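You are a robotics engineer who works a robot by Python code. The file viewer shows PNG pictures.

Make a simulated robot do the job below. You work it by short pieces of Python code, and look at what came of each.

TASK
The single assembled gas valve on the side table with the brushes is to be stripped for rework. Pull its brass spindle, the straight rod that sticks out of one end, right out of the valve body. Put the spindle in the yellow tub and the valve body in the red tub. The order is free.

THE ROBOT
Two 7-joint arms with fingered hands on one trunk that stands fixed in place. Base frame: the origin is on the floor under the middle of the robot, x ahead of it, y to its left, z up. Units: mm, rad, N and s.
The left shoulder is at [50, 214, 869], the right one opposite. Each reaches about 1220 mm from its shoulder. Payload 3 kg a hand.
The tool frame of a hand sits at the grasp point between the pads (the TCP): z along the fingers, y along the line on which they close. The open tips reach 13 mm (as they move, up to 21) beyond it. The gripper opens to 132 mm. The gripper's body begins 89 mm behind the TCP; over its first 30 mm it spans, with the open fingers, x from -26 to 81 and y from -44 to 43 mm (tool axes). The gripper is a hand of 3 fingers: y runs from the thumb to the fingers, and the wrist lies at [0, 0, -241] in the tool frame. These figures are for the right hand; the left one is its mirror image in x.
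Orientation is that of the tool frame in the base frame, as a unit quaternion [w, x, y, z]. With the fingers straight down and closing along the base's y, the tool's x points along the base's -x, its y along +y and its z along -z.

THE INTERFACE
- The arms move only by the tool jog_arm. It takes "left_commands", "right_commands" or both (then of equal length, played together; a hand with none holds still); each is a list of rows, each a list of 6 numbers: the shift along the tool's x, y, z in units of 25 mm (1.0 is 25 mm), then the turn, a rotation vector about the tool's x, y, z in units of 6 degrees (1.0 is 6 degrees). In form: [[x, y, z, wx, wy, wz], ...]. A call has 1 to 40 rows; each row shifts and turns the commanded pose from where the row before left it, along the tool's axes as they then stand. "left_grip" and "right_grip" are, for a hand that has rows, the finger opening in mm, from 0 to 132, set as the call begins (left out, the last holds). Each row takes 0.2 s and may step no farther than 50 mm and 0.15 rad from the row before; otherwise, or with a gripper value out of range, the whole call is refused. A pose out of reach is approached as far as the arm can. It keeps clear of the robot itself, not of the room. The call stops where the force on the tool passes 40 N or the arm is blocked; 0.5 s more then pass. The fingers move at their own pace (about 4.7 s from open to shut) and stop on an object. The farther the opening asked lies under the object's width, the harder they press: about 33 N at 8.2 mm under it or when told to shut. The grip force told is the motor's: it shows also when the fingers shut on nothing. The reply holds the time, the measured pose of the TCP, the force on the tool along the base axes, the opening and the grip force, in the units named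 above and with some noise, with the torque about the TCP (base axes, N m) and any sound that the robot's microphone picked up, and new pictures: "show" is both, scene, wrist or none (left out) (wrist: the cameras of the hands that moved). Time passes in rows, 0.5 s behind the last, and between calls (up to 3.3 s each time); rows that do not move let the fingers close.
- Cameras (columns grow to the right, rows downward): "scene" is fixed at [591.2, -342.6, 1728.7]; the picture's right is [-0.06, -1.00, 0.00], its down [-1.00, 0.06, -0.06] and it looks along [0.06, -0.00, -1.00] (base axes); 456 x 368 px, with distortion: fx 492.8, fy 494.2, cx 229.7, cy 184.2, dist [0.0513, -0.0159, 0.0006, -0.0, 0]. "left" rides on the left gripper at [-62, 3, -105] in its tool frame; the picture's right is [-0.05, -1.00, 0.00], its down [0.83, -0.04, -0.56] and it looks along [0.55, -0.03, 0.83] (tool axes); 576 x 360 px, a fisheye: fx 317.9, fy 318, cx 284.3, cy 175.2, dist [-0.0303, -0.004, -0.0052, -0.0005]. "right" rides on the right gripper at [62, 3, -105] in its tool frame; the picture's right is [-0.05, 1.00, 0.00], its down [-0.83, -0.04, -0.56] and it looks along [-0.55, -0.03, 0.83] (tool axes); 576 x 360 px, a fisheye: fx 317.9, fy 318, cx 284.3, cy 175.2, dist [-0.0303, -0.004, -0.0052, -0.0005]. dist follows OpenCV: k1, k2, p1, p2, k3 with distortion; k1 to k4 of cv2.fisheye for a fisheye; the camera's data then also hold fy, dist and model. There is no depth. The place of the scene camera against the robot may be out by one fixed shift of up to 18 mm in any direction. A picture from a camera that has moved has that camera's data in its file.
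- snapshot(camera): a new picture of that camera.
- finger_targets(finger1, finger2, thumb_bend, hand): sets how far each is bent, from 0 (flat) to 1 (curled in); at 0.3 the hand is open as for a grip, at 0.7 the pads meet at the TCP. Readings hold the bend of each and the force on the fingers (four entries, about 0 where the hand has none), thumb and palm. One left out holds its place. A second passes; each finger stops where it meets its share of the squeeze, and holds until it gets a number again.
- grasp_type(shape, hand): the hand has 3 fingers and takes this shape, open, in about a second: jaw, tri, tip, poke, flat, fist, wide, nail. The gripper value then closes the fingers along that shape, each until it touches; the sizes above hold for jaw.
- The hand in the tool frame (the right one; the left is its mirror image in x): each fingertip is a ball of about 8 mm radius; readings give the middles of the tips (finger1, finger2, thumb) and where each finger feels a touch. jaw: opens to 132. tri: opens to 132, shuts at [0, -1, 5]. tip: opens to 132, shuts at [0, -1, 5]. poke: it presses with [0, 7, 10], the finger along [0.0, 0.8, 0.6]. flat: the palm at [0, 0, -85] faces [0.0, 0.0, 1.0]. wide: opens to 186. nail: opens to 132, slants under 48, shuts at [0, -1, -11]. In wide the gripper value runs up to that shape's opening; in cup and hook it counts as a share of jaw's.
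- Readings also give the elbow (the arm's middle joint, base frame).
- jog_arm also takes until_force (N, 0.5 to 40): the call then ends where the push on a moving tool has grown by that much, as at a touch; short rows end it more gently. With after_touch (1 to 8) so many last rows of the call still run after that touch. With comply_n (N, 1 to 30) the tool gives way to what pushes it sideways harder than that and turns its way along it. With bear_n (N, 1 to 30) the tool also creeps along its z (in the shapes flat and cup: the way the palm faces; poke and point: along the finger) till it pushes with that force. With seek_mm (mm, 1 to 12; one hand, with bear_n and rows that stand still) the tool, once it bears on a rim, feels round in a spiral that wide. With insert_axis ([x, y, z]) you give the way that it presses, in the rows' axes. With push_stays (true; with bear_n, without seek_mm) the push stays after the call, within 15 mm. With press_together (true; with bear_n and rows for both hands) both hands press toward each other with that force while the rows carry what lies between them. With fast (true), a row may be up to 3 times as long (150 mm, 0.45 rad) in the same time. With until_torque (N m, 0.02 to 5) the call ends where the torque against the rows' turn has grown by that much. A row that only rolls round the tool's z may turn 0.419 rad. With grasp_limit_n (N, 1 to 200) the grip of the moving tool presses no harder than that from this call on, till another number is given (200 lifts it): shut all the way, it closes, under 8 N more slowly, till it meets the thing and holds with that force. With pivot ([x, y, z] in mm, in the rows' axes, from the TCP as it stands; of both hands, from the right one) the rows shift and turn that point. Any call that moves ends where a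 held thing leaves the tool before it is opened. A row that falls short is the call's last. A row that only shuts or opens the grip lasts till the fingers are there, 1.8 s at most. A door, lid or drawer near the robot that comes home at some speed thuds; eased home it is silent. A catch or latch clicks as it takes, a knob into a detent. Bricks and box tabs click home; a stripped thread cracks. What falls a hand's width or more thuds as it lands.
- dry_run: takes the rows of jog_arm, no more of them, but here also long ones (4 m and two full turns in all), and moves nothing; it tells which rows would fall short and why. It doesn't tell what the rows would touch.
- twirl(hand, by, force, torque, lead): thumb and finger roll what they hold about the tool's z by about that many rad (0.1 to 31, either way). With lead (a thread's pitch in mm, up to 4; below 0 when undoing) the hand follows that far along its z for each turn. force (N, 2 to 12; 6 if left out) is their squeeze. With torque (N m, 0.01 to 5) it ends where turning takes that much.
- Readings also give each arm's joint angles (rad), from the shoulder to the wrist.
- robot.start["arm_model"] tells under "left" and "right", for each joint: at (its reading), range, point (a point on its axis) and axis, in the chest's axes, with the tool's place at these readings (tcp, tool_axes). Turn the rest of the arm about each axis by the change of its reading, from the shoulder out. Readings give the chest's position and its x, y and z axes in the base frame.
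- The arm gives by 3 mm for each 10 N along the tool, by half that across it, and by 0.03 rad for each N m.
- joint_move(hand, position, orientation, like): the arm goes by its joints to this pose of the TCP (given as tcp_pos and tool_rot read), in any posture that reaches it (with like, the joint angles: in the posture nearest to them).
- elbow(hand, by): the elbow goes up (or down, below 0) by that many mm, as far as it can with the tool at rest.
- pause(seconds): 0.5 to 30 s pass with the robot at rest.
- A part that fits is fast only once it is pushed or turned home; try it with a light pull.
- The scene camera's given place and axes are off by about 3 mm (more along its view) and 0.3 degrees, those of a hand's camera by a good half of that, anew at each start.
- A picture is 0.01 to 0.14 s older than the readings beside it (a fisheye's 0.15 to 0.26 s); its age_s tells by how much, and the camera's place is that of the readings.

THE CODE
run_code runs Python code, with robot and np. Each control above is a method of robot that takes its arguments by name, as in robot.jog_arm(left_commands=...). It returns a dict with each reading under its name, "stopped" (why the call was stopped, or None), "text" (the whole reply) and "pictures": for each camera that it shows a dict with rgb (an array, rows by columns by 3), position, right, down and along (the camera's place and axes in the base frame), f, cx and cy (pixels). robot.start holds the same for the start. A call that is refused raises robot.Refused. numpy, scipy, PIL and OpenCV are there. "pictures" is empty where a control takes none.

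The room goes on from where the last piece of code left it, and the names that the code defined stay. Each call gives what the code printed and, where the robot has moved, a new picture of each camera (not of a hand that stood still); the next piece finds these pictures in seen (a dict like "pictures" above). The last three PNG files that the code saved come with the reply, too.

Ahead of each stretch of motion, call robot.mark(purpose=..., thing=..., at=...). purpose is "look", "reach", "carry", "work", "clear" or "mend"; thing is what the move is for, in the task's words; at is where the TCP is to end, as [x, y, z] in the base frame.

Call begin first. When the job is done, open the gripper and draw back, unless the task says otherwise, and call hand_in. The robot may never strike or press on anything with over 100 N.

Request:
begin()

```text
The code runs in /workdir/runs/start0.
t: 0.0
left_tcp_pos: [629.7, -6.5, 1004.0]
left_tool_rot: [0.0, 0.22, 0.976, 0.0]
left_contact_force: [-0.6, 0.2, -0.8]
left_moment: [0.02, 0.02, -0.04]
left_opening: 132.0
left_finger_force: 0.0
left_shape: jaw
left_bend: [0.3, 0.3, 0.3]
left_finger forces: [0.1, 0.0, 0.0, 0.0, 0.1, 0.1]
left_fingertips: [[-12.0, 73.7, 5.0], [10.8, 74.3, 5.0], [0.0, -75.4, 4.5]]
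left_joint angles: [-0.316, 0.208, -0.035, 0.264, 0.058, 0.487, 1.478]
left_elbow: [405.8, 76.1, 1371.2]
right_tcp_pos: [482.9, -549.6, 1063.3]
right_tool_rot: [0.0, 0.22, 0.976, 0.001]
right_contact_force: [0.1, 0.4, 0.0]
right_moment: [0.03, -0.01, 0.02]
right_opening: 131.9
right_finger_force: 0.1
right_shape: jaw
right_bend: [0.3, 0.3, 0.3]
right_finger forces: [0.1, 0.0, 0.0, 0.0, 0.0, 0.1]
right_fingertips: [[11.9, 73.8, 4.6], [-11.9, 74.7, 5.1], [0.0, -75.5, 3.4]]
right_joint angles: [0.436, 0.129, 0.164, 0.305, -0.304, 0.506, -1.676]
right_elbow: [274.8, -424.7, 1421.2]
chest position: [0.1, 0.2, 953.6]
chest axes: [[1.0, 0.0, 0.0], [0.0, 1.0, 0.0], [0.0, 0.0, 1.0]]
at 0 s; pictures: scene, right, left
```

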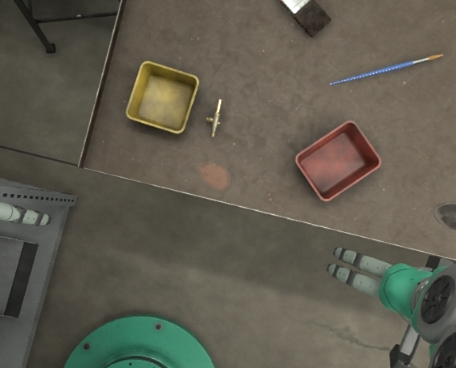

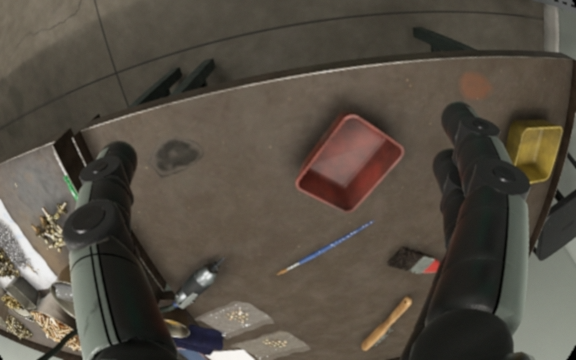

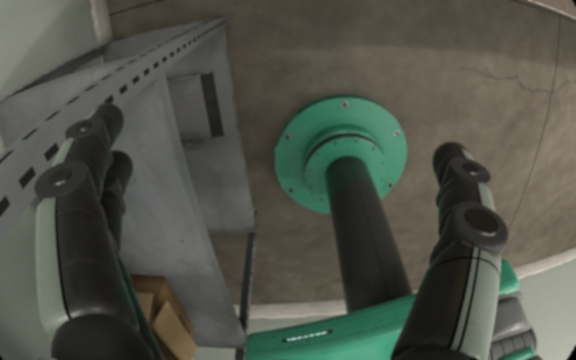

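```python
import json
from PIL import Image
s=robot.start
print(s.keys())
for k,v in s['pictures'].items():
    print(k,{a:b for a,b in v.items() if a!='rgb'})
print(s['arm_model'])
im=Image.fromarray(s['pictures']['scene']['rgb'])
im.resize((456*3,368*3),Image.BICUBIC).save('scene.png')
im.crop((190,90,240,145)).resize((50*16,55*16),Image.BICUBIC).save('crop.png')
Image.fromarray(s['pictures']['right']['rgb']).resize((576*2,360*2),Image.BICUBIC).save('right.png')
print([m for m in dir(robot) if not m.startswith('_')])
```

```text
dict_keys(['stopped', 'text', 't', 'left_tcp_pos', 'left_tool_rot', 'left_contact_force', 'left_moment', 'left_opening', 'left_finger_force', 'left_shape', 'left_bend', 'left_finger forces', 'left_fingertips', 'left_joint angles', 'left_elbow', 'right_tcp_pos', 'right_tool_rot', 'right_contact_force', 'right_moment', 'right_opening', 'right_finger_force', 'right_shape', 'right_bend', 'right_finger forces', 'right_fingertips', 'right_joint angles', 'right_elbow', 'chest position', 'chest axes', 'pictures', 'arm_model'])
scene {'position': array([ 591.2, -342.6, 1728.7]), 'right': array([-0.0624, -0.998 ,  0.    ]), 'down': array([-0.996 ,  0.0623, -0.0639]), 'along': array([ 0.0638, -0.004 , -0.998 ]), 'f': 492.8, 'cx': 229.7, 'cy': 184.2, 'fy': 494.2, 'dist': array([ 0.0513, -0.0159,  0.0006, -0.    ,  0.    ]), 'model': 'radial', 'age_s': 0.103}
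right {'position': array([ 428. , -519.5, 1167.6]), 'right': array([4.741e-01, 8.805e-01, 3.000e-04]), 'down': array([ 0.7327, -0.3948,  0.5543]), 'along': array([ 0.4882, -0.2626, -0.8322]), 'f': 317.9, 'cx': 284.3, 'cy': 175.2, 'fy': 318.0, 'dist': array([-0.0303, -0.004 , -0.0052, -0.0005]), 'model': 'fisheye', 'age_s': 0.215}
left {'position': array([ 687.5,  -30.4, 1110.9]), 'right': array([-0.3804, -0.9248,  0.0011]), 'down': array([-0.7683,  0.3167,  0.5563]), 'along': array([-0.5147,  0.2108, -0.831 ]), 'f': 317.9, 'cx': 284.3, 'cy': 175.2, 'fy': 318.0, 'dist': array([-0.0303, -0.004 , -0.0052, -0.0005]), 'model': 'fisheye', 'age_s': 0.207}
{'left': {'at': [-0.31503, 0.20822, -0.03508, 0.26372, 0.05742, 0.4873, 1.4776], 'range': [[-2.46091, 2.46091], [-0.41888, 0.64577], [-0.62832, 0.62832], [-0.29671, 0.64577], [-2.86234, 2.86234], [-0.68068, 0.68068], [-3.00197, 3.00197]], 'point': [[50.0, 213.7, -85.0], [94.0, 199.4, 143.4], [177.4, 169.4, 266.3], [406.2, 75.1, 417.5], [476.9, 49.2, 409.2], [630.2, -6.7, 292.6], [630.2, -6.7, 232.6]], 'axis': [[0.0, 0.0, 1.0], [0.9297, 2.8523, 0.0], [-1.5425, 0.5028, 1.1696], [1.3928, 3.7428, 0.2279], [-0.9338, 0.3408, 0.1092], [1.0286, 2.8181, -0.0002], [0.0006, -0.0001, 1.0]], 'slides': [False, False, False, False, False, False, False], 'tcp': [630.1, -6.7, 51.2], 'tool_axes': [[-0.9034, 0.4288, 0.0006], [0.4288, 0.9034, -0.0001], [-0.0006, 0.0001, -1.0]]}, 'right': {'at': [0.43686, 0.12863, 0.16371, 0.30543, -0.30316, 0.5058, -1.67499], 'range': [[-2.46091, 2.46091], [-0.41888, 0.64577], [-0.62832, 0.62832], [-0.29671, 0.64577], [-2.86234, 2.86234], [-0.68068, 0.68068], [-3.00197, 3.00197]], 'point': [[50.0, -213.8, -85.0], [76.3, -226.0, 148.4], [122.4, -261.2, 287.8], [276.3, -424.0, 465.0], [340.9, -463.4, 460.9], [482.9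, -549.9, 350.9], [482.9, -549.9, 290.9]], 'axis': [[0.0, 0.0, -1.0], [1.2692, 2.7183, 0.0], [1.6789, -0.7839, -0.753], [2.0413, 3.2267, 1.1922], [0.8527, -0.5196, -0.0537], [1.5611, 2.5618, 0.0], [-0.0002, 0.0001, -1.0]], 'slides': [False, False, False, False, False, False, False], 'tcp': [482.8, -549.9, 109.6], 'tool_axes': [[-0.9035, 0.4287, 0.0002], [0.4287, 0.9035, 0.0], [-0.0002, 0.0001, -1.0]]}}
['Refused', 'start']
at 0 s; pictures: scene.png, crop.png, right.png
```

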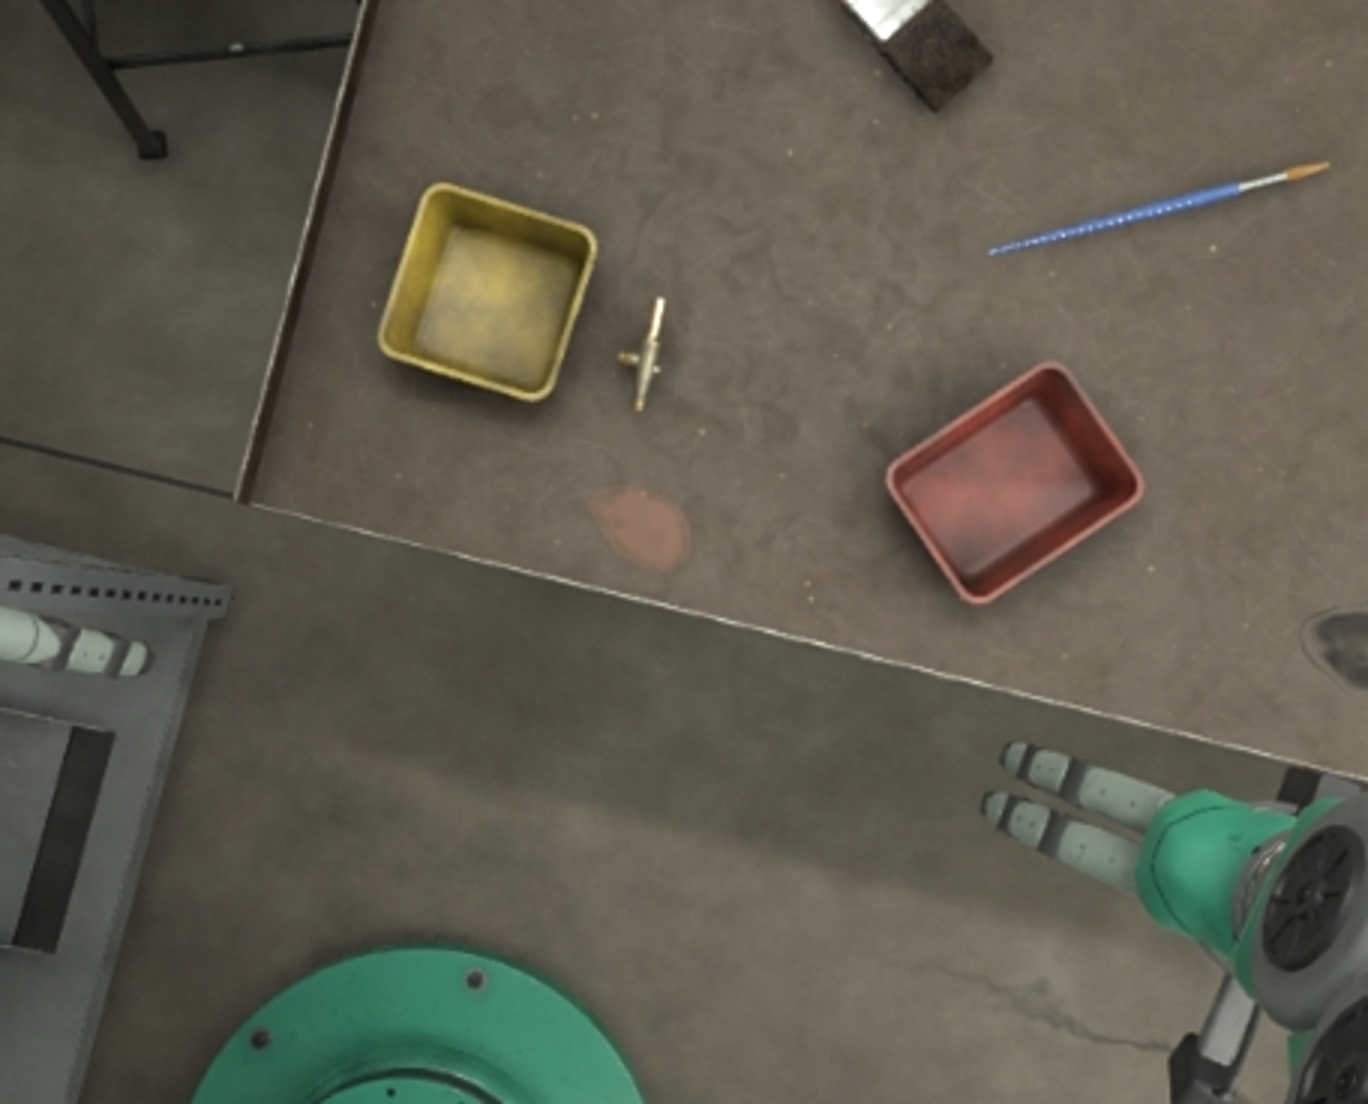

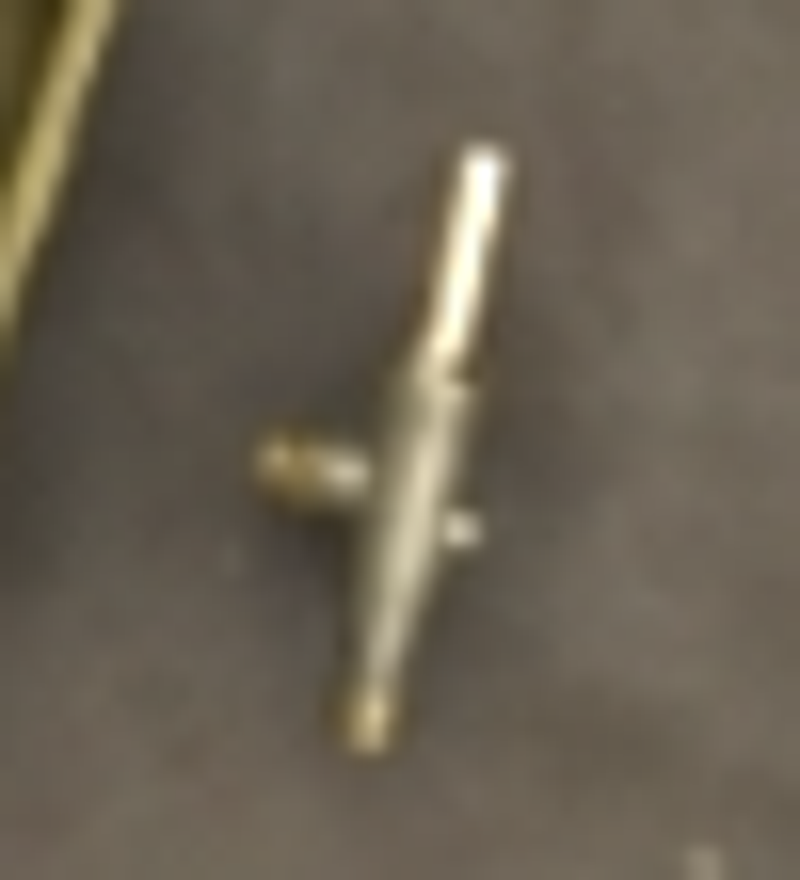

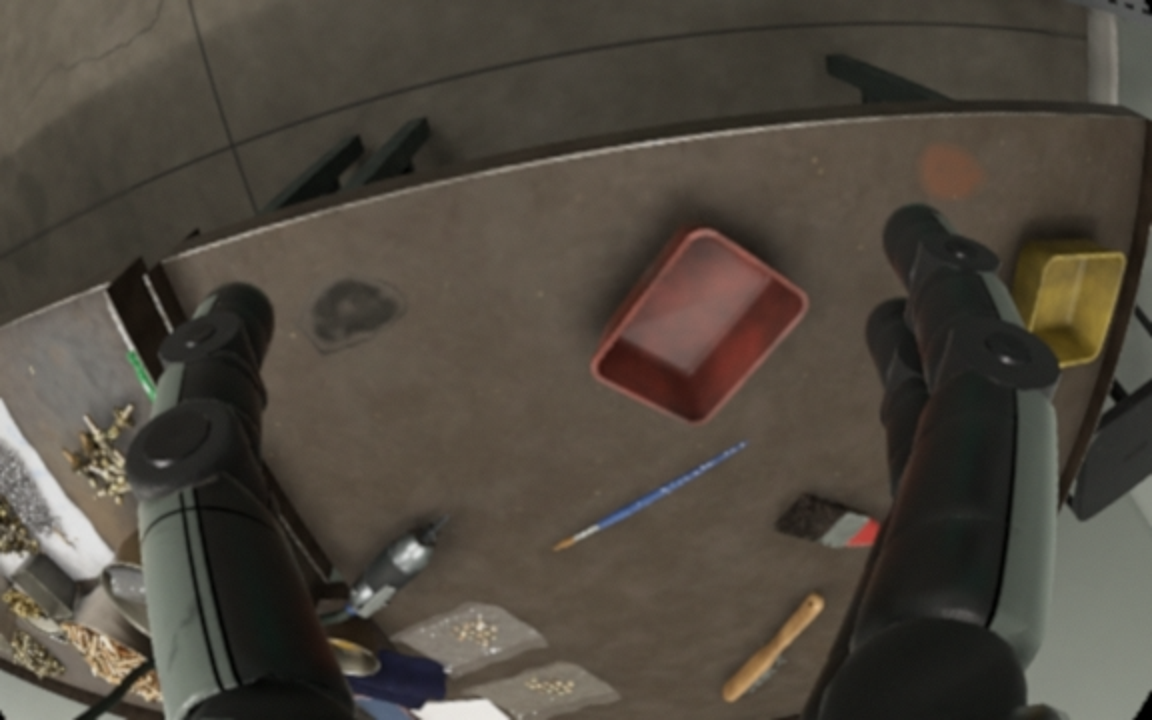

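```python
import cv2
from scipy.spatial.transform import Rotation as Rot
np.set_printoptions(precision=3,suppress=True,linewidth=160)
def ray(p,u,v):
    K=np.array([[p['f'],0,p['cx']],[0,p.get('fy',p['f']),p['cy']],[0,0,1.]])
    pt=np.array([[[u,v]]],float)
    if p['model']=='fisheye': n=cv2.fisheye.undistortPoints(pt,K,np.array(p['dist'],float))[0,0]
    else: n=cv2.undistortPoints(pt,K,np.array(p['dist'],float))[0,0]
    d=n[0]*np.array(p['right'])+n[1]*np.array(p['down'])+np.array(p['along'])
    return np.array(p['position'],float),d/np.linalg.norm(d)
def proj(p,X):
    X=np.atleast_2d(np.array(X,float))-p['position']
    c=np.stack([X@p['right'],X@p['down'],X@p['along']],1)
    K=np.array([[p['f'],0,p['cx']],[0,p.get('fy',p['f']),p['cy']],[0,0,1.]])
    if p['model']=='fisheye':
        r=np.hypot(c[:,0],c[:,1]); th=np.arctan2(r,c[:,2]); k=p['dist']
        td=th*(1+k[0]*th**2+k[1]*th**4+k[2]*th**6+k[3]*th**8)
        return np.stack([p['cx']+p['f']*td*c[:,0]/np.maximum(r,1e-9),p['cy']+p['fy']*td*c[:,1]/np.maximum(r,1e-9)],1)
    return cv2.projectPoints(c,np.zeros(3),np.zeros(3),K,np.array(p['dist'],float))[0][:,0]
def onz(p,u,v,z):
    o,d=ray(p,u,v); return o+d*(z-o[2])/d[2]
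def tri(obs):
    A=np.zeros((3,3));b=np.zeros(3);rs=[]
    for p,u,v in obs:
        o,d=ray(p,u,v);M=np.eye(3)-np.outer(d,d);A+=M;b+=M@o;rs.append((o,M))
    X=np.linalg.solve(A,b)
    return X,[round(float(np.linalg.norm(M@(X-o))),1) for o,M in rs]
S0=s['pictures']['scene'];R0=s['pictures']['right'];L0=s['pictures']['left']
def u3(x,y,k): return ((x+.5)/k-.5,(y+.5)/k-.5)
for nm,a,b in [('brush end',(990,253),(745,444)),('brush tip',(1329,165),(555,548)),('stain',(645,527),(950,171)),
  ('red near',(978,603),(700,227)),('red left',(886,478),(808,301)),('red far',(1055,362),(697,423)),('red right',(1143,488),(592,371)),
  ('big brush c1',(937,111),(808,492)),('big brush c2',(994,62),(776,526)),('yel near left',(380,348),(1124,253)),('yel far left',(435,184),(1093,361)),('yel near right',(543,400),(1047,255))]:
    print(nm,tri([(S0,*u3(*a,3)),(R0,*u3(*b,2))]))
```

```text
brush end (array([ 842.798, -559.574,  746.106]), [0.7, 0.7])
brush tip (array([ 886.952, -786.249,  746.884]), [2.8, 2.8])
stain (array([ 670.28 , -314.405,  747.445]), [4.6, 4.6])
red near (array([ 606.816, -522.177,  790.345]), [4.5, 4.5])
red left (array([ 689.755, -470.889,  796.256]), [2.5, 2.5])
red far (array([ 758.454, -584.503,  789.831]), [2.2, 2.2])
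red right (array([ 674.998, -634.926,  787.443]), [1.8, 1.8])
big brush c1 (array([ 937.83 , -525.033,  752.536]), [5.3, 5.3])
big brush c2 (array([ 969.044, -567.263,  753.072]), [3.2, 3.2])
yel near left (array([ 789.567, -155.161,  798.93 ]), [4.6, 4.6])
yel far left (array([ 894.024, -197.612,  801.027]), [1.8, 1.8])
yel near right (array([ 751.041, -255.667,  795.269]), [4.6, 4.6])
at 0 s; pictures: none, as the robot has not moved
```

```python
ims=[S0['rgb'].astype(float)]
for i in range(8):
    r=robot.snapshot(camera='scene'); ims.append(r['pictures']['scene']['rgb'].astype(float))
print(r['t'] if 't' in r else r.keys())
av=np.mean(ims,0); SA=av
Image.fromarray(av.astype(np.uint8)).crop((190,90,240,145)).resize((50*16,55*16),Image.LANCZOS).save('crop.png')
def cp(x,y): return (190+(x+.5)/16-.5, 90+(y+.5)/16-.5)
for nm,q in [('sp tip',(487,145)),('sp base',(440,378)),('noz base',(378,690)),('noz tip',(366,752)),('side tip',(256,460)),('side base',(375,478)),('stub',(482,532)),('body l',(388,390)),('body r',(478,400))]:
    print(nm,onz(S0,*cp(*q),750))
```

```text
dict_keys(['stopped', 'text', 'taken', 'pictures'])
sp tip [ 826.565 -337.738  750.   ]
sp base [ 797.531 -330.046  750.   ]
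noz base [ 758.767 -319.901  750.   ]
noz tip [ 751.079 -317.93   750.   ]
side tip [ 788.63  -306.399  750.   ]
side base [ 785.442 -321.145  750.   ]
stub [ 777.814 -334.11   750.   ]
body l [ 796.423 -323.445  750.   ]
body r [ 794.463 -334.631  750.   ]
at 0 s; pictures: crop.png
```

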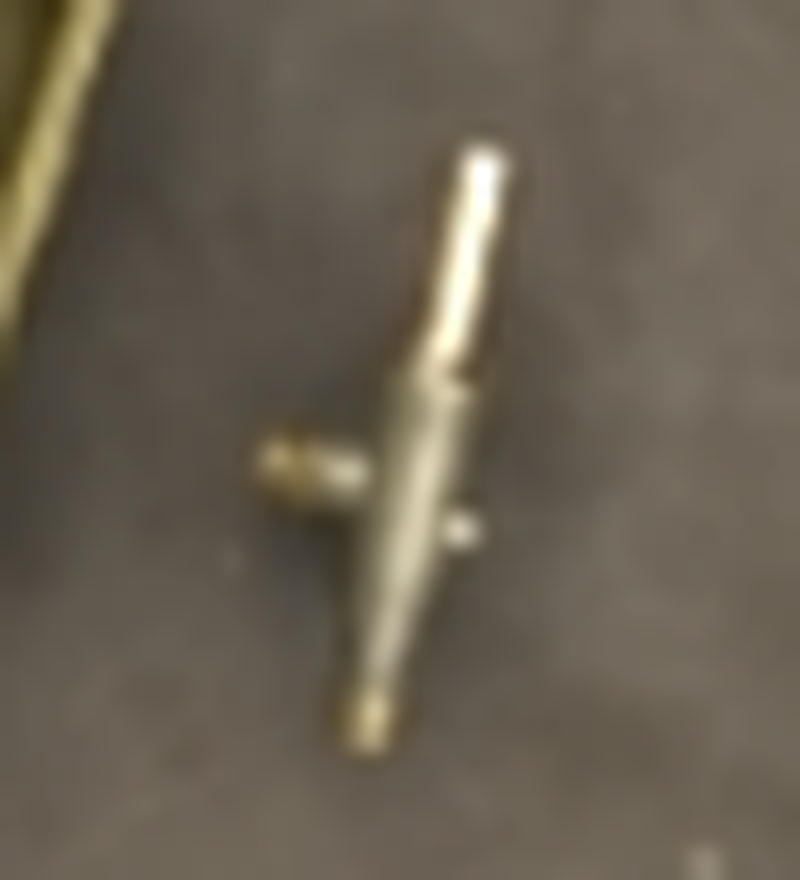

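```python
def show(r,hands=('left','right')):
    print('t',r['t'],'stopped',r['stopped'])
    for h in hands:
        for k in ['tcp_pos','tool_rot','contact_force','moment','opening','finger_force','shape','bend','finger forces','fingertips','joint angles','elbow']:
            print(' ',h,k,r.get(h+'_'+k))
    ex=[k for k in r if k not in s]
    for k in ex: print('  *',k,r[k])
robot.mark(purpose='reach',thing='brass spindle',at=[790,-290,860])
r=robot.grasp_type(shape='tip',hand='left')
print(r['text']); last=r
```

```text
t: 0.9
left_tcp_pos: [629.7, -6.5, 1004.0]
left_tool_rot: [0.0, 0.22, 0.976, 0.0]
left_contact_force: [0.5, 0.2, -0.2]
left_moment: [-0.02, 0.0, 0.0]
left_opening: 132.0
left_finger_force: 0.0
left_shape: tip
left_bend: [0.3, 0.3, 0.3]
left_finger forces: [0.1, 0.0, 0.0, 0.1, 0.0, 0.0]
left_fingertips: [[-12.0, 73.7, 5.0], [10.8, 74.3, 5.0], [0.0, -75.4, 4.5]]
left_joint angles: [-0.316, 0.208, -0.035, 0.264, 0.058, 0.487, 1.478]
left_elbow: [405.8, 76.1, 1371.2]
right_tcp_pos: [482.8, -549.6, 1063.2]
right_tool_rot: [0.0, 0.22, 0.976, 0.001]
right_contact_force: [0.7, -0.7, 0.1]
right_moment: [0.02, -0.02, 0.03]
right_opening: 131.9
right_finger_force: 0.0
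right_shape: jaw
right_bend: [0.3, 0.3, 0.3]
right_finger forces: [0.0, 0.0, 0.0, 0.1, 0.0, 0.0]
right_fingertips: [[11.9, 73.8, 4.6], [-11.9, 74.7, 5.1], [0.0, -75.5, 3.4]]
right_joint angles: [0.436, 0.129, 0.164, 0.305, -0.304, 0.506, -1.676]
right_elbow: [274.8, -424.7, 1421.2]
chest position: [0.1, 0.2, 953.6]
chest axes: [[1.0, 0.0, 0.0], [0.0, 1.0, 0.0], [0.0, 0.0, 1.0]]
at 1 s; pictures: scene
```

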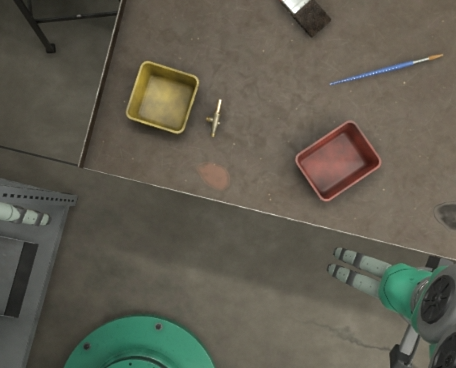

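```python
def q2R(q): return Rot.from_quat([q[1],q[2],q[3],q[0]]).as_matrix()
def pose(r,h): return np.array(r[h+'_tcp_pos'],float),q2R(r[h+'_tool_rot'])
def Rdown(phi,tilt=0,roll=0):
    # tool x = -(cos phi, sin phi), z down; then roll about tool x, tilt about tool y (deg)
    c,s_=np.cos(np.radians(phi)),np.sin(np.radians(phi))
    R=np.array([[-c,-s_,0],[-s_,c,0],[0,0,-1.]]).T
    return R@Rot.from_rotvec([np.radians(roll),0,0]).as_matrix()@Rot.from_rotvec([0,np.radians(tilt),0]).as_matrix()
def rows_from(poses):
    out=[]
    for (p0,R0_),(p1,R1) in zip(poses[:-1],poses[1:]):
        out.append([float(x) for x in np.r_[R0_.T@(p1-p0)/25, Rot.from_matrix(R0_.T@R1).as_rotvec()/np.radians(6)]])
    return out
def ease(n): 
    t=np.linspace(0,1,n+1); return t*t*(3-2*t)
def path(P0,P1,n,ctrl=(),rspan=(0,1)):
    from math import comb
    pts=[np.array(P0[0],float)]+[np.array(c,float) for c in ctrl]+[np.array(P1[0],float)];m=len(pts)-1
    rv=Rot.from_matrix(P0[1].T@P1[1]).as_rotvec();out=[]
    for t0,t in zip(np.linspace(0,1,n+1),ease(n)):
        p=sum(comb(m,i)*t**i*(1-t)**(m-i)*pts[i] for i in range(m+1))
        a=np.clip((t0-rspan[0])/(rspan[1]-rspan[0]),0,1);a=a*a*(3-2*a)
        out.append((p,P0[1]@Rot.from_rotvec(rv*a).as_matrix()))
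    return out
print(Rdown(-25.4),pose(last,'left')[1])
for nm,q in [('yel FL',(435,184)),('yel FR',(599,236)),('yel NR',(545,402)),('yel NL',(378,348))]: print(nm,onz(S0,*u3(*q,3),797))
rows=rows_from(path(pose(last,'left'),([800,-270,900],Rdown(-14.7)),13,ctrl=[[740,-180,990]]))
print(robot.dry_run(left_commands=rows)['text'])
Image.fromarray(SA.astype(np.uint8)).crop((320,230,456,340)).resize((136*8,110*8),Image.LANCZOS).save('crop.png')
g=(255*(L0['rgb']/255.)**0.55).astype(np.uint8)
Image.fromarray(g).resize((576*2,720),Image.LANCZOS).save('left.png')
```

```text
[[-0.903  0.429  0.   ]
 [ 0.429  0.903  0.   ]
 [ 0.     0.    -1.   ]] [[-0.903  0.429  0.   ]
 [ 0.429  0.903  0.   ]
 [ 0.     0.    -1.   ]]
yel FL [ 896.495 -198.396  797.   ]
yel FR [ 856.747 -300.913  797.   ]
yel NR [ 752.533 -260.378  797.   ]
yel NL [ 793.404 -156.636  797.   ]
left hand would fall short: row 7, 8, 9, 10, 11, 12 (row 7: joint 6 at its end (1 is at the shoulder); short by 30.0 mm and 0.017 rad; no clear posture reaches the last pose from here; it does with the tool turned by [-0.14, -0.506, 0.0] rad about the base axes)
left fingertips at the last pose, as now bent (base frame): [[831.0, -202.0, 896.0], [807.0, -196.0, 896.0], [781.0, -343.0, 897.0]]
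at 1 s; pictures: scene, crop.png, left.png
```

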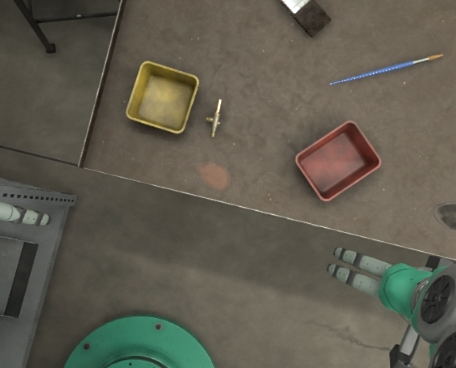

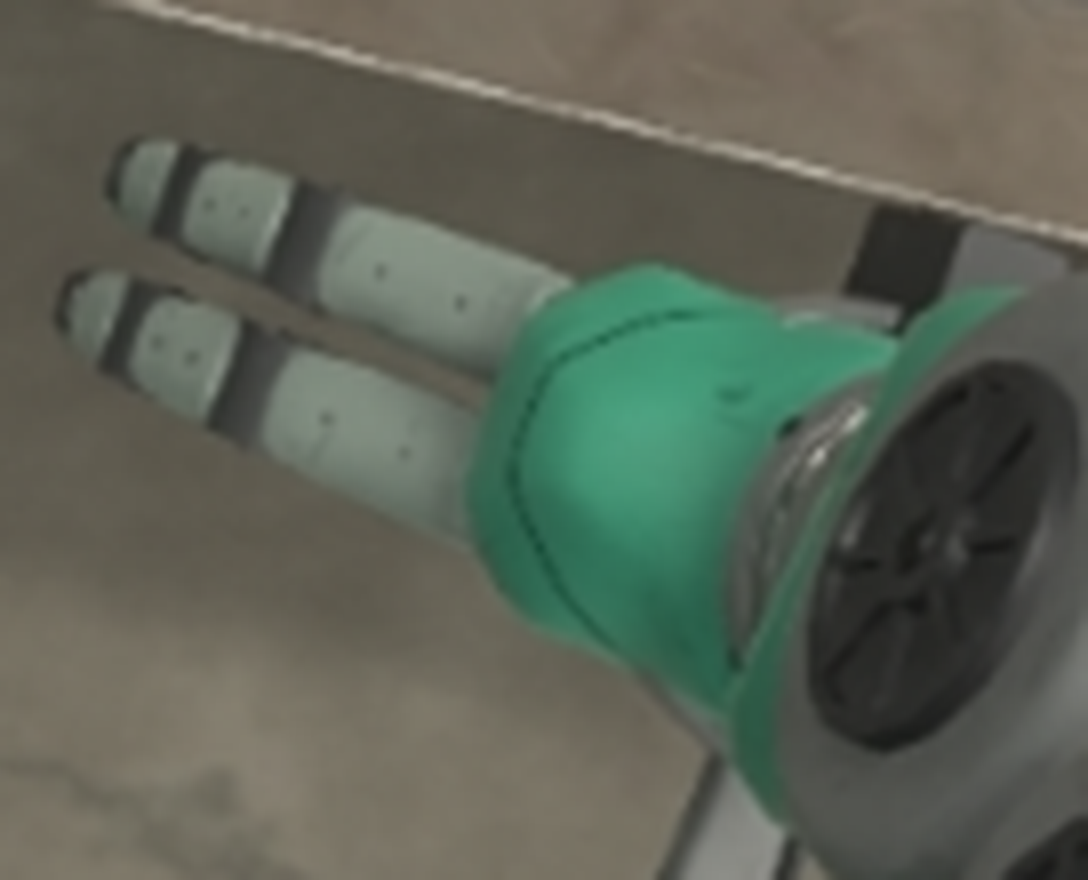

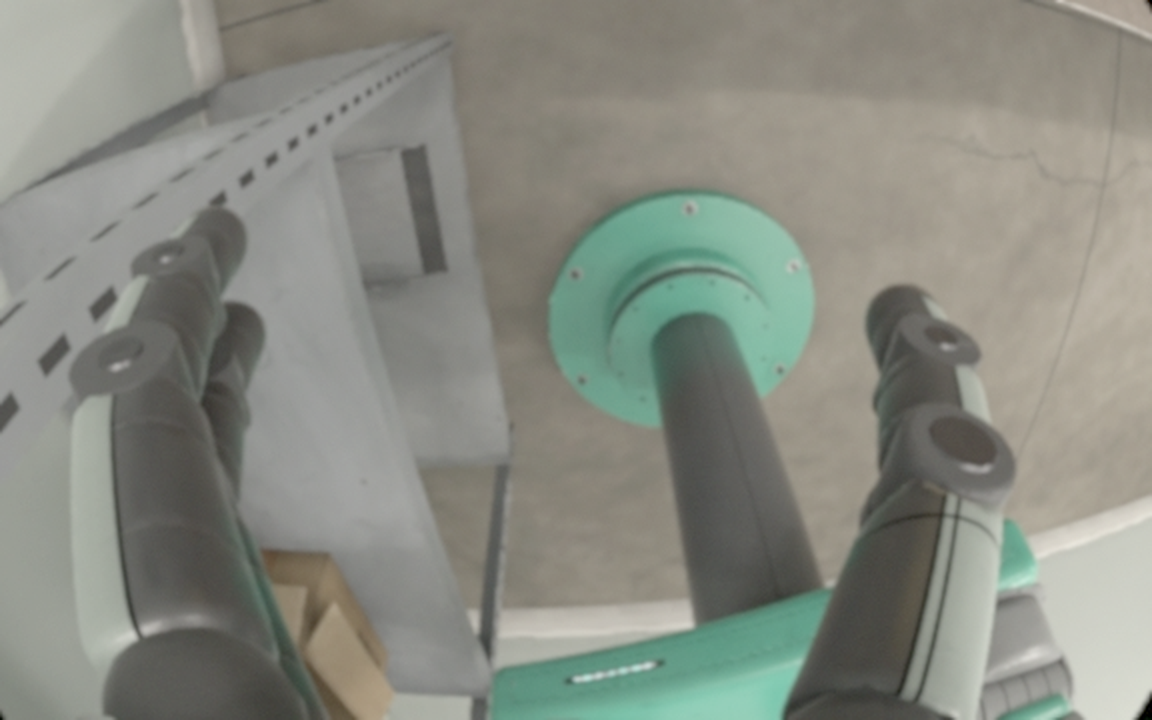

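```python
from scipy.optimize import least_squares
AM=s['arm_model'];CH=np.array(s['chest position'])
def fk(h,q,pts=False):
    m=AM[h];R=np.eye(3);t=np.zeros(3);P=[]
    for i in range(7):
        a=np.array(m['axis'][i]);p=np.array(m['point'][i]);P.append(R@p+t+CH)
        Ri=Rot.from_rotvec(a*(q[i]-m['at'][i])).as_matrix()
        t=t+R@(p-Ri@p);R=R@Ri
    o=(R@np.array(m['tcp'])+t+CH,R@np.array(m['tool_axes']).T)
    return (o,np.array(P)) if pts else o
def ik(h,p,R,q0=None):
    m=AM[h];lo,hi=np.array(m['range']).T;q0=np.array(m['at'] if q0 is None else q0)
    w=np.linalg.norm(m['axis'],axis=1)
    def f(q):
        a,b=fk(h,q);return np.r_[a-p,300*Rot.from_matrix(b.T@R).as_rotvec(),0.5*w*(q-q0)]
    o=least_squares(f,np.clip(q0,lo+1e-3,hi-1e-3),bounds=(lo,hi))
    return o.x,float(np.linalg.norm(o.fun[:6]))
for nm,h,p,R in [('L hover','left',[800,-270,900],Rdown(-14.7)),('L spindle','left',[812,-334,755],Rdown(-14.7)),('L body','left',[765,-322,755],Rdown(-14.7)),('L yellow','left',[822,-228,790],Rdown(35)),
   ('R body','right',[765,-322,755],Rdown(-14.7)),('R red','right',[682,-553,790],Rdown(35)),
   ('Lm+','left',[720,-250,880],Rdown(35,20)),('Lm-','left',[720,-250,880],Rdown(35,-20)),('Rm','right',[690,-275,880],Rdown(35,-20))]:
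    q,e=ik(h,np.array(p,float),R);print(nm,q,round(e,1),'z',R[:,2],'elbow',fk(h,q,True)[1][3])
    print('   ',robot.dry_run(**{h+'_commands':rows_from(path(pose(last,h),(p,R),16))})['text'].split('\n')[0])
print(tri([(S0,*u3(230,600,3)),(L0,*u3(447,38,2))]))
```

```text
L hover [-0.56   0.421 -0.006 -0.028  0.004  0.586  1.888] 112.7 z [ 0.  0. -1.] elbow [ 453.155  -45.915 1117.764]
    left hand would fall short: row 10, 11, 12, 13, 14, 15 (row 10: joint 6 at its end (1 is at the shoulder); short by 29.0 mm and 0.017 rad; no clear posture reaches the last pose from here; it does with the tool turned by [-0.14, -0.506, 0.0] rad about the base axes)
L spindle [-0.61   0.482 -0.007 -0.028  0.002  0.502  1.938] 154.3 z [ 0.  0. -1.] elbow [ 436.679  -63.956 1038.514]
    left hand would fall short: row 9, 10, 11, 12, 13, 14, 15, 16 (row 9: joint 6 at its end (1 is at the shoulder); short by 7.0 mm and 0.0 rad; no clear posture reaches the last pose from here; it does with the tool turned by [-0.14, -0.506, 0.0] rad about the base axes)
L body [-0.63   0.482 -0.007 -0.028  0.002  0.524  1.958] 118.5 z [ 0.  0. -1.] elbow [ 431.114  -71.565 1038.63 ]
    left hand would fall short: row 11, 12, 13, 14, 15, 16 (row 11: joint 6 at its end (1 is at the shoulder); short by 32.0 mm and 0.017 rad; no clear posture reaches the last pose from here; it does with the tool turned by [-0.14, -0.506, 0.0] rad about the base axes)
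L yellow [-0.507  0.467 -0.006 -0.028  0.002  0.542  2.702] 112.1 z [ 0.  0. -1.] elbow [ 465.216  -23.593 1057.687]
    left hand would fall short: row 10, 11, 12, 13, 14, 15, 16 (row 10: joint 6 at its end (1 is at the shoulder); short by 6.0 mm and 0.017 rad; no clear posture reaches the last pose from here; it does with the tool turned by [-0.436, -0.297, 0.0] rad about the base axes)
R body [ 0.084  0.474  0.033 -0.021 -0.01   0.597 -1.467] 6.6 z [ 0.  0. -1.] elbow [ 495.439 -280.578 1037.614]
    every row is in reach
R red [ 0.424  0.438  0.035  0.016 -0.018  0.587 -2.678] 0.0 z [ 0.  0. -1.] elbow [ 451.198 -428.046 1083.242]
    every row is in reach
Lm+ [-0.508  0.431  0.028 -0.023  0.32   0.643  2.777] 77.0 z [-0.28  -0.196 -0.94 ] elbow [ 474.995   -8.778 1104.401]
    left hand would fall short: row 10, 11, 12, 13, 14, 15 (row 10: joint 6 at its end (1 is at the shoulder); short by 20.0 mm and 0.087 rad; no clear posture reaches the last pose from here; it does with the tool turned by [-0.209, -0.14, 0.087] rad about the base axes)
Lm- [-0.683  0.433 -0.041 -0.023 -0.328  0.593  2.841] 32.6 z [ 0.28   0.196 -0.94 ] elbow [ 406.112 -107.682 1101.893]
    every row is in reach
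Rm [-0.071  0.245  0.263  0.302 -0.125  0.307 -2.456] 0.0 z [ 0.28   0.196 -0.94 ] elbow [ 431.183 -327.595 1293.739]
    every row is in reach
(array([680.37 , 208.82 , -58.509]), [4.8, 4.8])
at 1 s; pictures: scene
```

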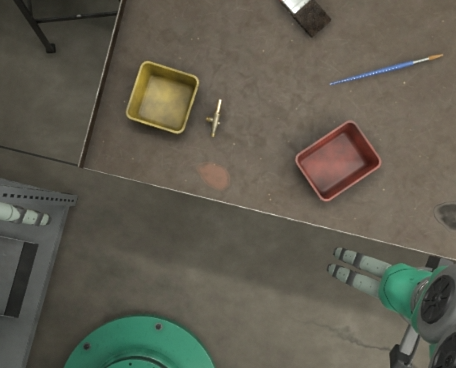

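```python
def dr(h,p,R,via=()):
    P=[pose(last,h)]+[(np.array(a,float),b) for a,b in via]+[(np.array(p,float),R)]
    return robot.dry_run(**{h+'_commands':rows_from(P)})
print(dr('right',[765,-322,755],Rdown(-14.7)))
for x in (780,795,810,830):
    for z in (750,800,850): print(x,z,dr('right',[x,-325,z],Rdown(-14.7))['text'].split('\n')[0][:170])
for x,z,t in [(765,800,0),(765,850,0),(750,850,0),(765,850,-10)]: print(x,z,t,dr('right',[x,-322,z],Rdown(-14.7,t))['text'].split('\n')[0][:170])
```

```text
{'stopped': None, 'text': 'every row is in reach\nright fingertips at the last pose, as now bent (base frame): [[772.0, -248.0, 749.0], [795.0, -254.0, 749.0], [746.0, -395.0, 751.0]]', 'every row is in reach': '', 'right fingertips at the last pose, as now bent (base frame)': [[772.0, -248.0, 749.0], [795.0, -254.0, 749.0], [746.0, -395.0, 751.0]], 'pictures': {}}
780 750 every row is in reach
780 800 every row is in reach
780 850 every row is in reach
795 750 every row is in reach
795 800 every row is in reach
795 850 every row is in reach
810 750 every row is in reach
810 800 every row is in reach
810 850 every row is in reach
830 750 every row is in reach
830 800 every row is in reach
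830 850 every row is in reach
765 800 0 every row is in reach
765 850 0 every row is in reach
750 850 0 every row is in reach
765 850 -10 every row is in reach
at 1 s; pictures: scene
```

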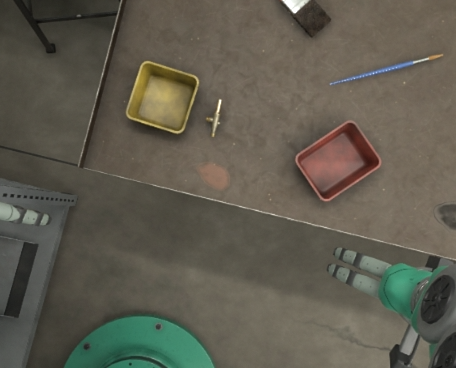

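```python
robot.mark(purpose='reach',thing='valve body',at=[768,-322,755])
CMD={'left':pose(last,'left'),'right':pose(last,'right')}
T=(np.array([745,-365,850.]),Rdown(-14.7))
rows=rows_from(path(CMD['right'],T,15,ctrl=[[650,-450,960]]))
print(robot.dry_run(right_commands=rows)['text'])
r=robot.jog_arm(right_commands=rows,right_grip=50);last=r;CMD['right']=T
show(r,['right'])
def snap(c,n=4):
    ps=[robot.snapshot(camera=c)['pictures'][c] for i in range(n)]
    p=dict(ps[-1]);p['rgb']=np.mean([q['rgb'].astype(float) for q in ps],0)
    for k in ('position','right','down','along'): p[k]=np.mean([q[k] for q in ps],0)
    return p
def crop(p,box,k,fn,gam=0.75,pts=None):
    g=(255*(np.array(p['rgb'],float)/255.)**gam).astype(np.uint8)
    im=np.array(Image.fromarray(g).crop(box).resize(((box[2]-box[0])*k,(box[3]-box[1])*k),Image.LANCZOS))
    if pts is not None:
        for u,v in proj(p,pts): cv2.drawMarker(im,(int(round((u-box[0]+.5)*k-.5)),int(round((v-box[1]+.5)*k-.5))),(255,0,0),cv2.MARKER_CROSS,9,1)
    Image.fromarray(im).save(fn)
    return lambda x,y:(box[0]+(x+.5)/k-.5,box[1]+(y+.5)/k-.5)
R1=snap('right')
```

```text
every row is in reach
right fingertips at the last pose, as now bent (base frame): [[752.0, -291.0, 845.0], [775.0, -297.0, 845.0], [726.0, -438.0, 846.0]]
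t 4.3 stopped None
  right tcp_pos [745.6, -366.5, 850.0]
  right tool_rot [-0.002, 0.128, 0.992, -0.001]
  right contact_force [-0.4, -0.4, -0.2]
  right moment [-0.03, 0.03, 0.01]
  right opening 49.4
  right finger_force 0.0
  right shape jaw
  right bend [0.55, 0.55, 0.55]
  right finger forces [0.0, 0.0, 0.0, 0.0, 0.1, 0.0]
  right fingertips [[12.3, 33.2, 5.1], [-11.8, 32.4, 4.6], [0.2, -34.7, 3.7]]
  right joint angles [0.119, 0.333, 0.072, 0.202, -0.082, 0.443, -1.532]
  right elbow [524.3, -316.8, 1241.4]
  * right joints allow a turn about the tool's z of [4.538, -1.396]
at 4 s; pictures: scene, right
```

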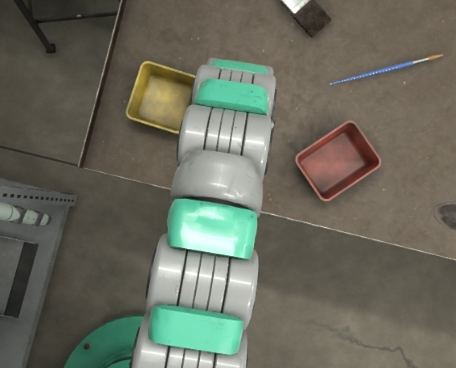

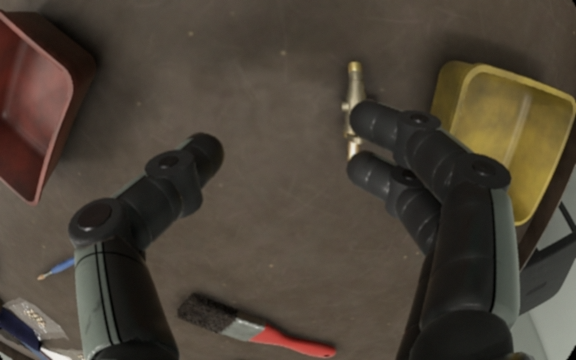

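```python
c1=crop(R1,(320,50,400,170),8,'crop.png')
p,R=pose(last,'right')
c2=crop(R1,(0,0,576,360),2,'right.png',0.55,pts=np.array(last['right_fingertips'])@R.T+p)
print(tri([(S0,*cp(366,752)),(R1,354.5,62)]),tri([(S0,*cp(482,532)),(R1,342,106.5)]))
print(tri([(S0,*u3(702,432,3)),(R1,283,52.5)]),tri([(S0,*u3(865,424,3)),(R1,162,34)]))
def tool_on_x(pic,r,h,u,v,x):
    p,R=pose(r,h);o,d=ray(pic,u,v);o=R.T@(o-p);d=R.T@d;return o+d*(x-o[0])/d[0]
for nm,u,v,x in [('f dip',420,119,21),('f pip',484,170,22),('t dip',169,161,9),('t pip',95,216,11)]: print(nm,tool_on_x(R1,last,'right',u,v,x))
for nm,u,v,x in [('f dip',479,126,21),('f pip',504,175,22),('t dip',100,168,9),('t pip',87,220,11)]: print('open',nm,tool_on_x(R0,s,'right',u,v,x))
```

```text
(array([ 753.181, -315.075,  723.469]), [3.1, 3.1]) (array([ 781.251, -332.643,  730.255]), [1.3, 1.3])
(array([ 743.3  , -363.524,  665.488]), [4.1, 4.1]) (array([ 708.298, -455.456,  733.223]), [30.1, 30.1])
f dip [21.    49.087 -9.784]
f pip [ 22.     55.409 -44.487]
t dip [  9.    -41.077 -10.804]
t pip [ 11.    -55.74  -44.079]
open f dip [ 21.     70.075 -15.807]
open f pip [ 22.     59.386 -47.556]
open t dip [  9.    -70.412 -13.545]
open t pip [ 11.    -56.677 -46.198]
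at 4 s; pictures: crop.png, right.png
```

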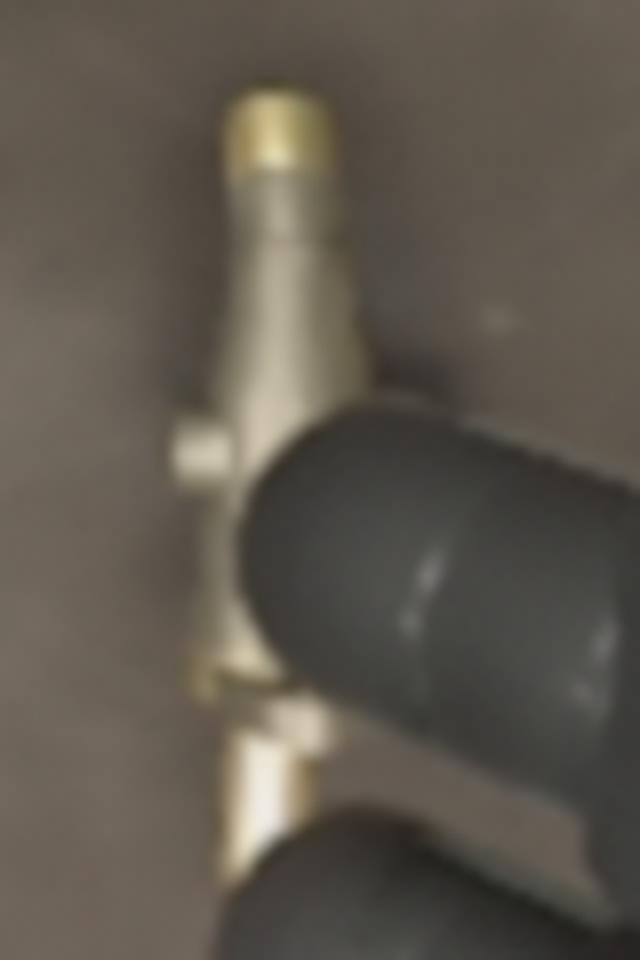

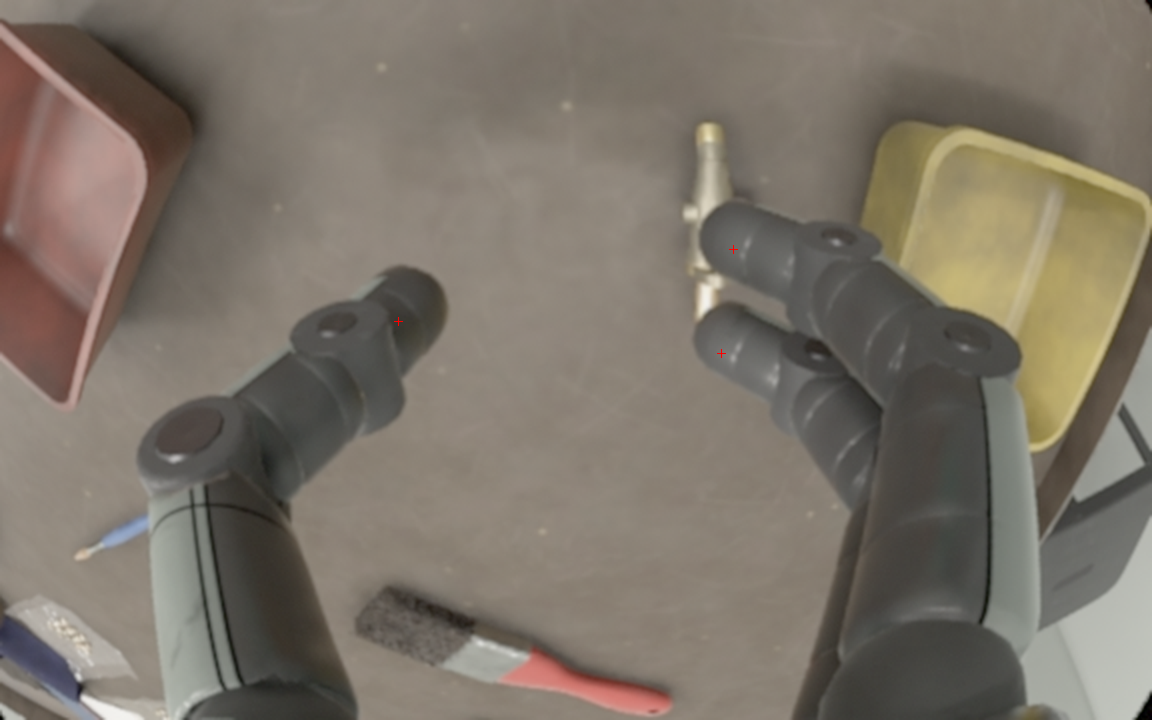

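```python
from scipy import ndimage as ndi
def speck(img,u,v,w=3):
    g=np.array(img,float).mean(2);d=ndi.gaussian_filter(g,0.9)-ndi.gaussian_filter(g,3)
    u,v=int(round(u)),int(round(v));sub=d[v-w:v+w+1,u-w:u+w+1];j,i=np.unravel_index(sub.argmax(),sub.shape);u+=i-w;v+=j-w
    f=lambda a,b,c:0.5*(a-c)/(a-2*b+c)
    return u+f(d[v,u-1],d[v,u],d[v,u+1]),v+f(d[v-1,u],d[v,u],d[v+1,u])
SP=[((702,432),(567,105)),((782,476),(381,67)),((865,424),(277,207)),((790,153),(542,532)),((594,115),(810,513)),((576,117),(831,507))]
tracks=[]
for a,b in SP:
    t=[(S0,*speck(SA,*u3(*a,3))),(R1,*speck(R1['rgb'],*u3(*b,2)))];tracks.append(t);print(tri(t))
for a,b in [((807,583),(821,170)),((811,598),(815,159)),((1151,568),(540,294)),((1213,248),(597,494)),((865,424),(841,293))]:
    t=[(S0,*speck(SA,*u3(*a,3),2)),(R0,*speck(R0['rgb'],*u3(*b,2),2))];print('R0',tri(t),proj(R0,onz(S0,*t[0][1:],735))*2)
ca=crop(R1,(170,80,410,210),5,'a.png',0.45)
cb=crop(R0,(420,90,500,190),8,'b.png',0.45)
cc=crop(R0,(80,125,160,195),8,'c.png',0.45)
```

```text
(array([ 743.288, -363.499,  666.091]), [4.2, 4.2])
(array([ 694.45 , -407.194,  773.72 ]), [4.9, 4.9])
(array([ 726.572, -468.183,  756.369]), [5.8, 5.8])
(array([ 919.381, -433.226,  745.657]), [2.7, 2.7])
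(array([ 953.828, -300.191,  745.703]), [0.3, 0.3])
(array([ 952.783, -286.369,  746.047]), [0.7, 0.7])
R0 (array([ 627.354, -420.252,  743.338]), [3.7, 3.7]) [[810.644 175.871]]
R0 (array([ 617.19 , -422.004,  743.674]), [3.8, 3.8]) [[804.235 165.05 ]]
R0 (array([ 625.7  , -653.172,  732.274]), [1.6, 1.6]) [[536.598 296.452]]
R0 (array([ 837.997, -710.059,  739.495]), [1.0, 1.0]) [[593.688 491.023]]
R0 (array([ 722.402, -452.614,  770.881]), [15.3, 15.3]) [[797.863 309.37 ]]
at 4 s; pictures: a.png, b.png, c.png
```

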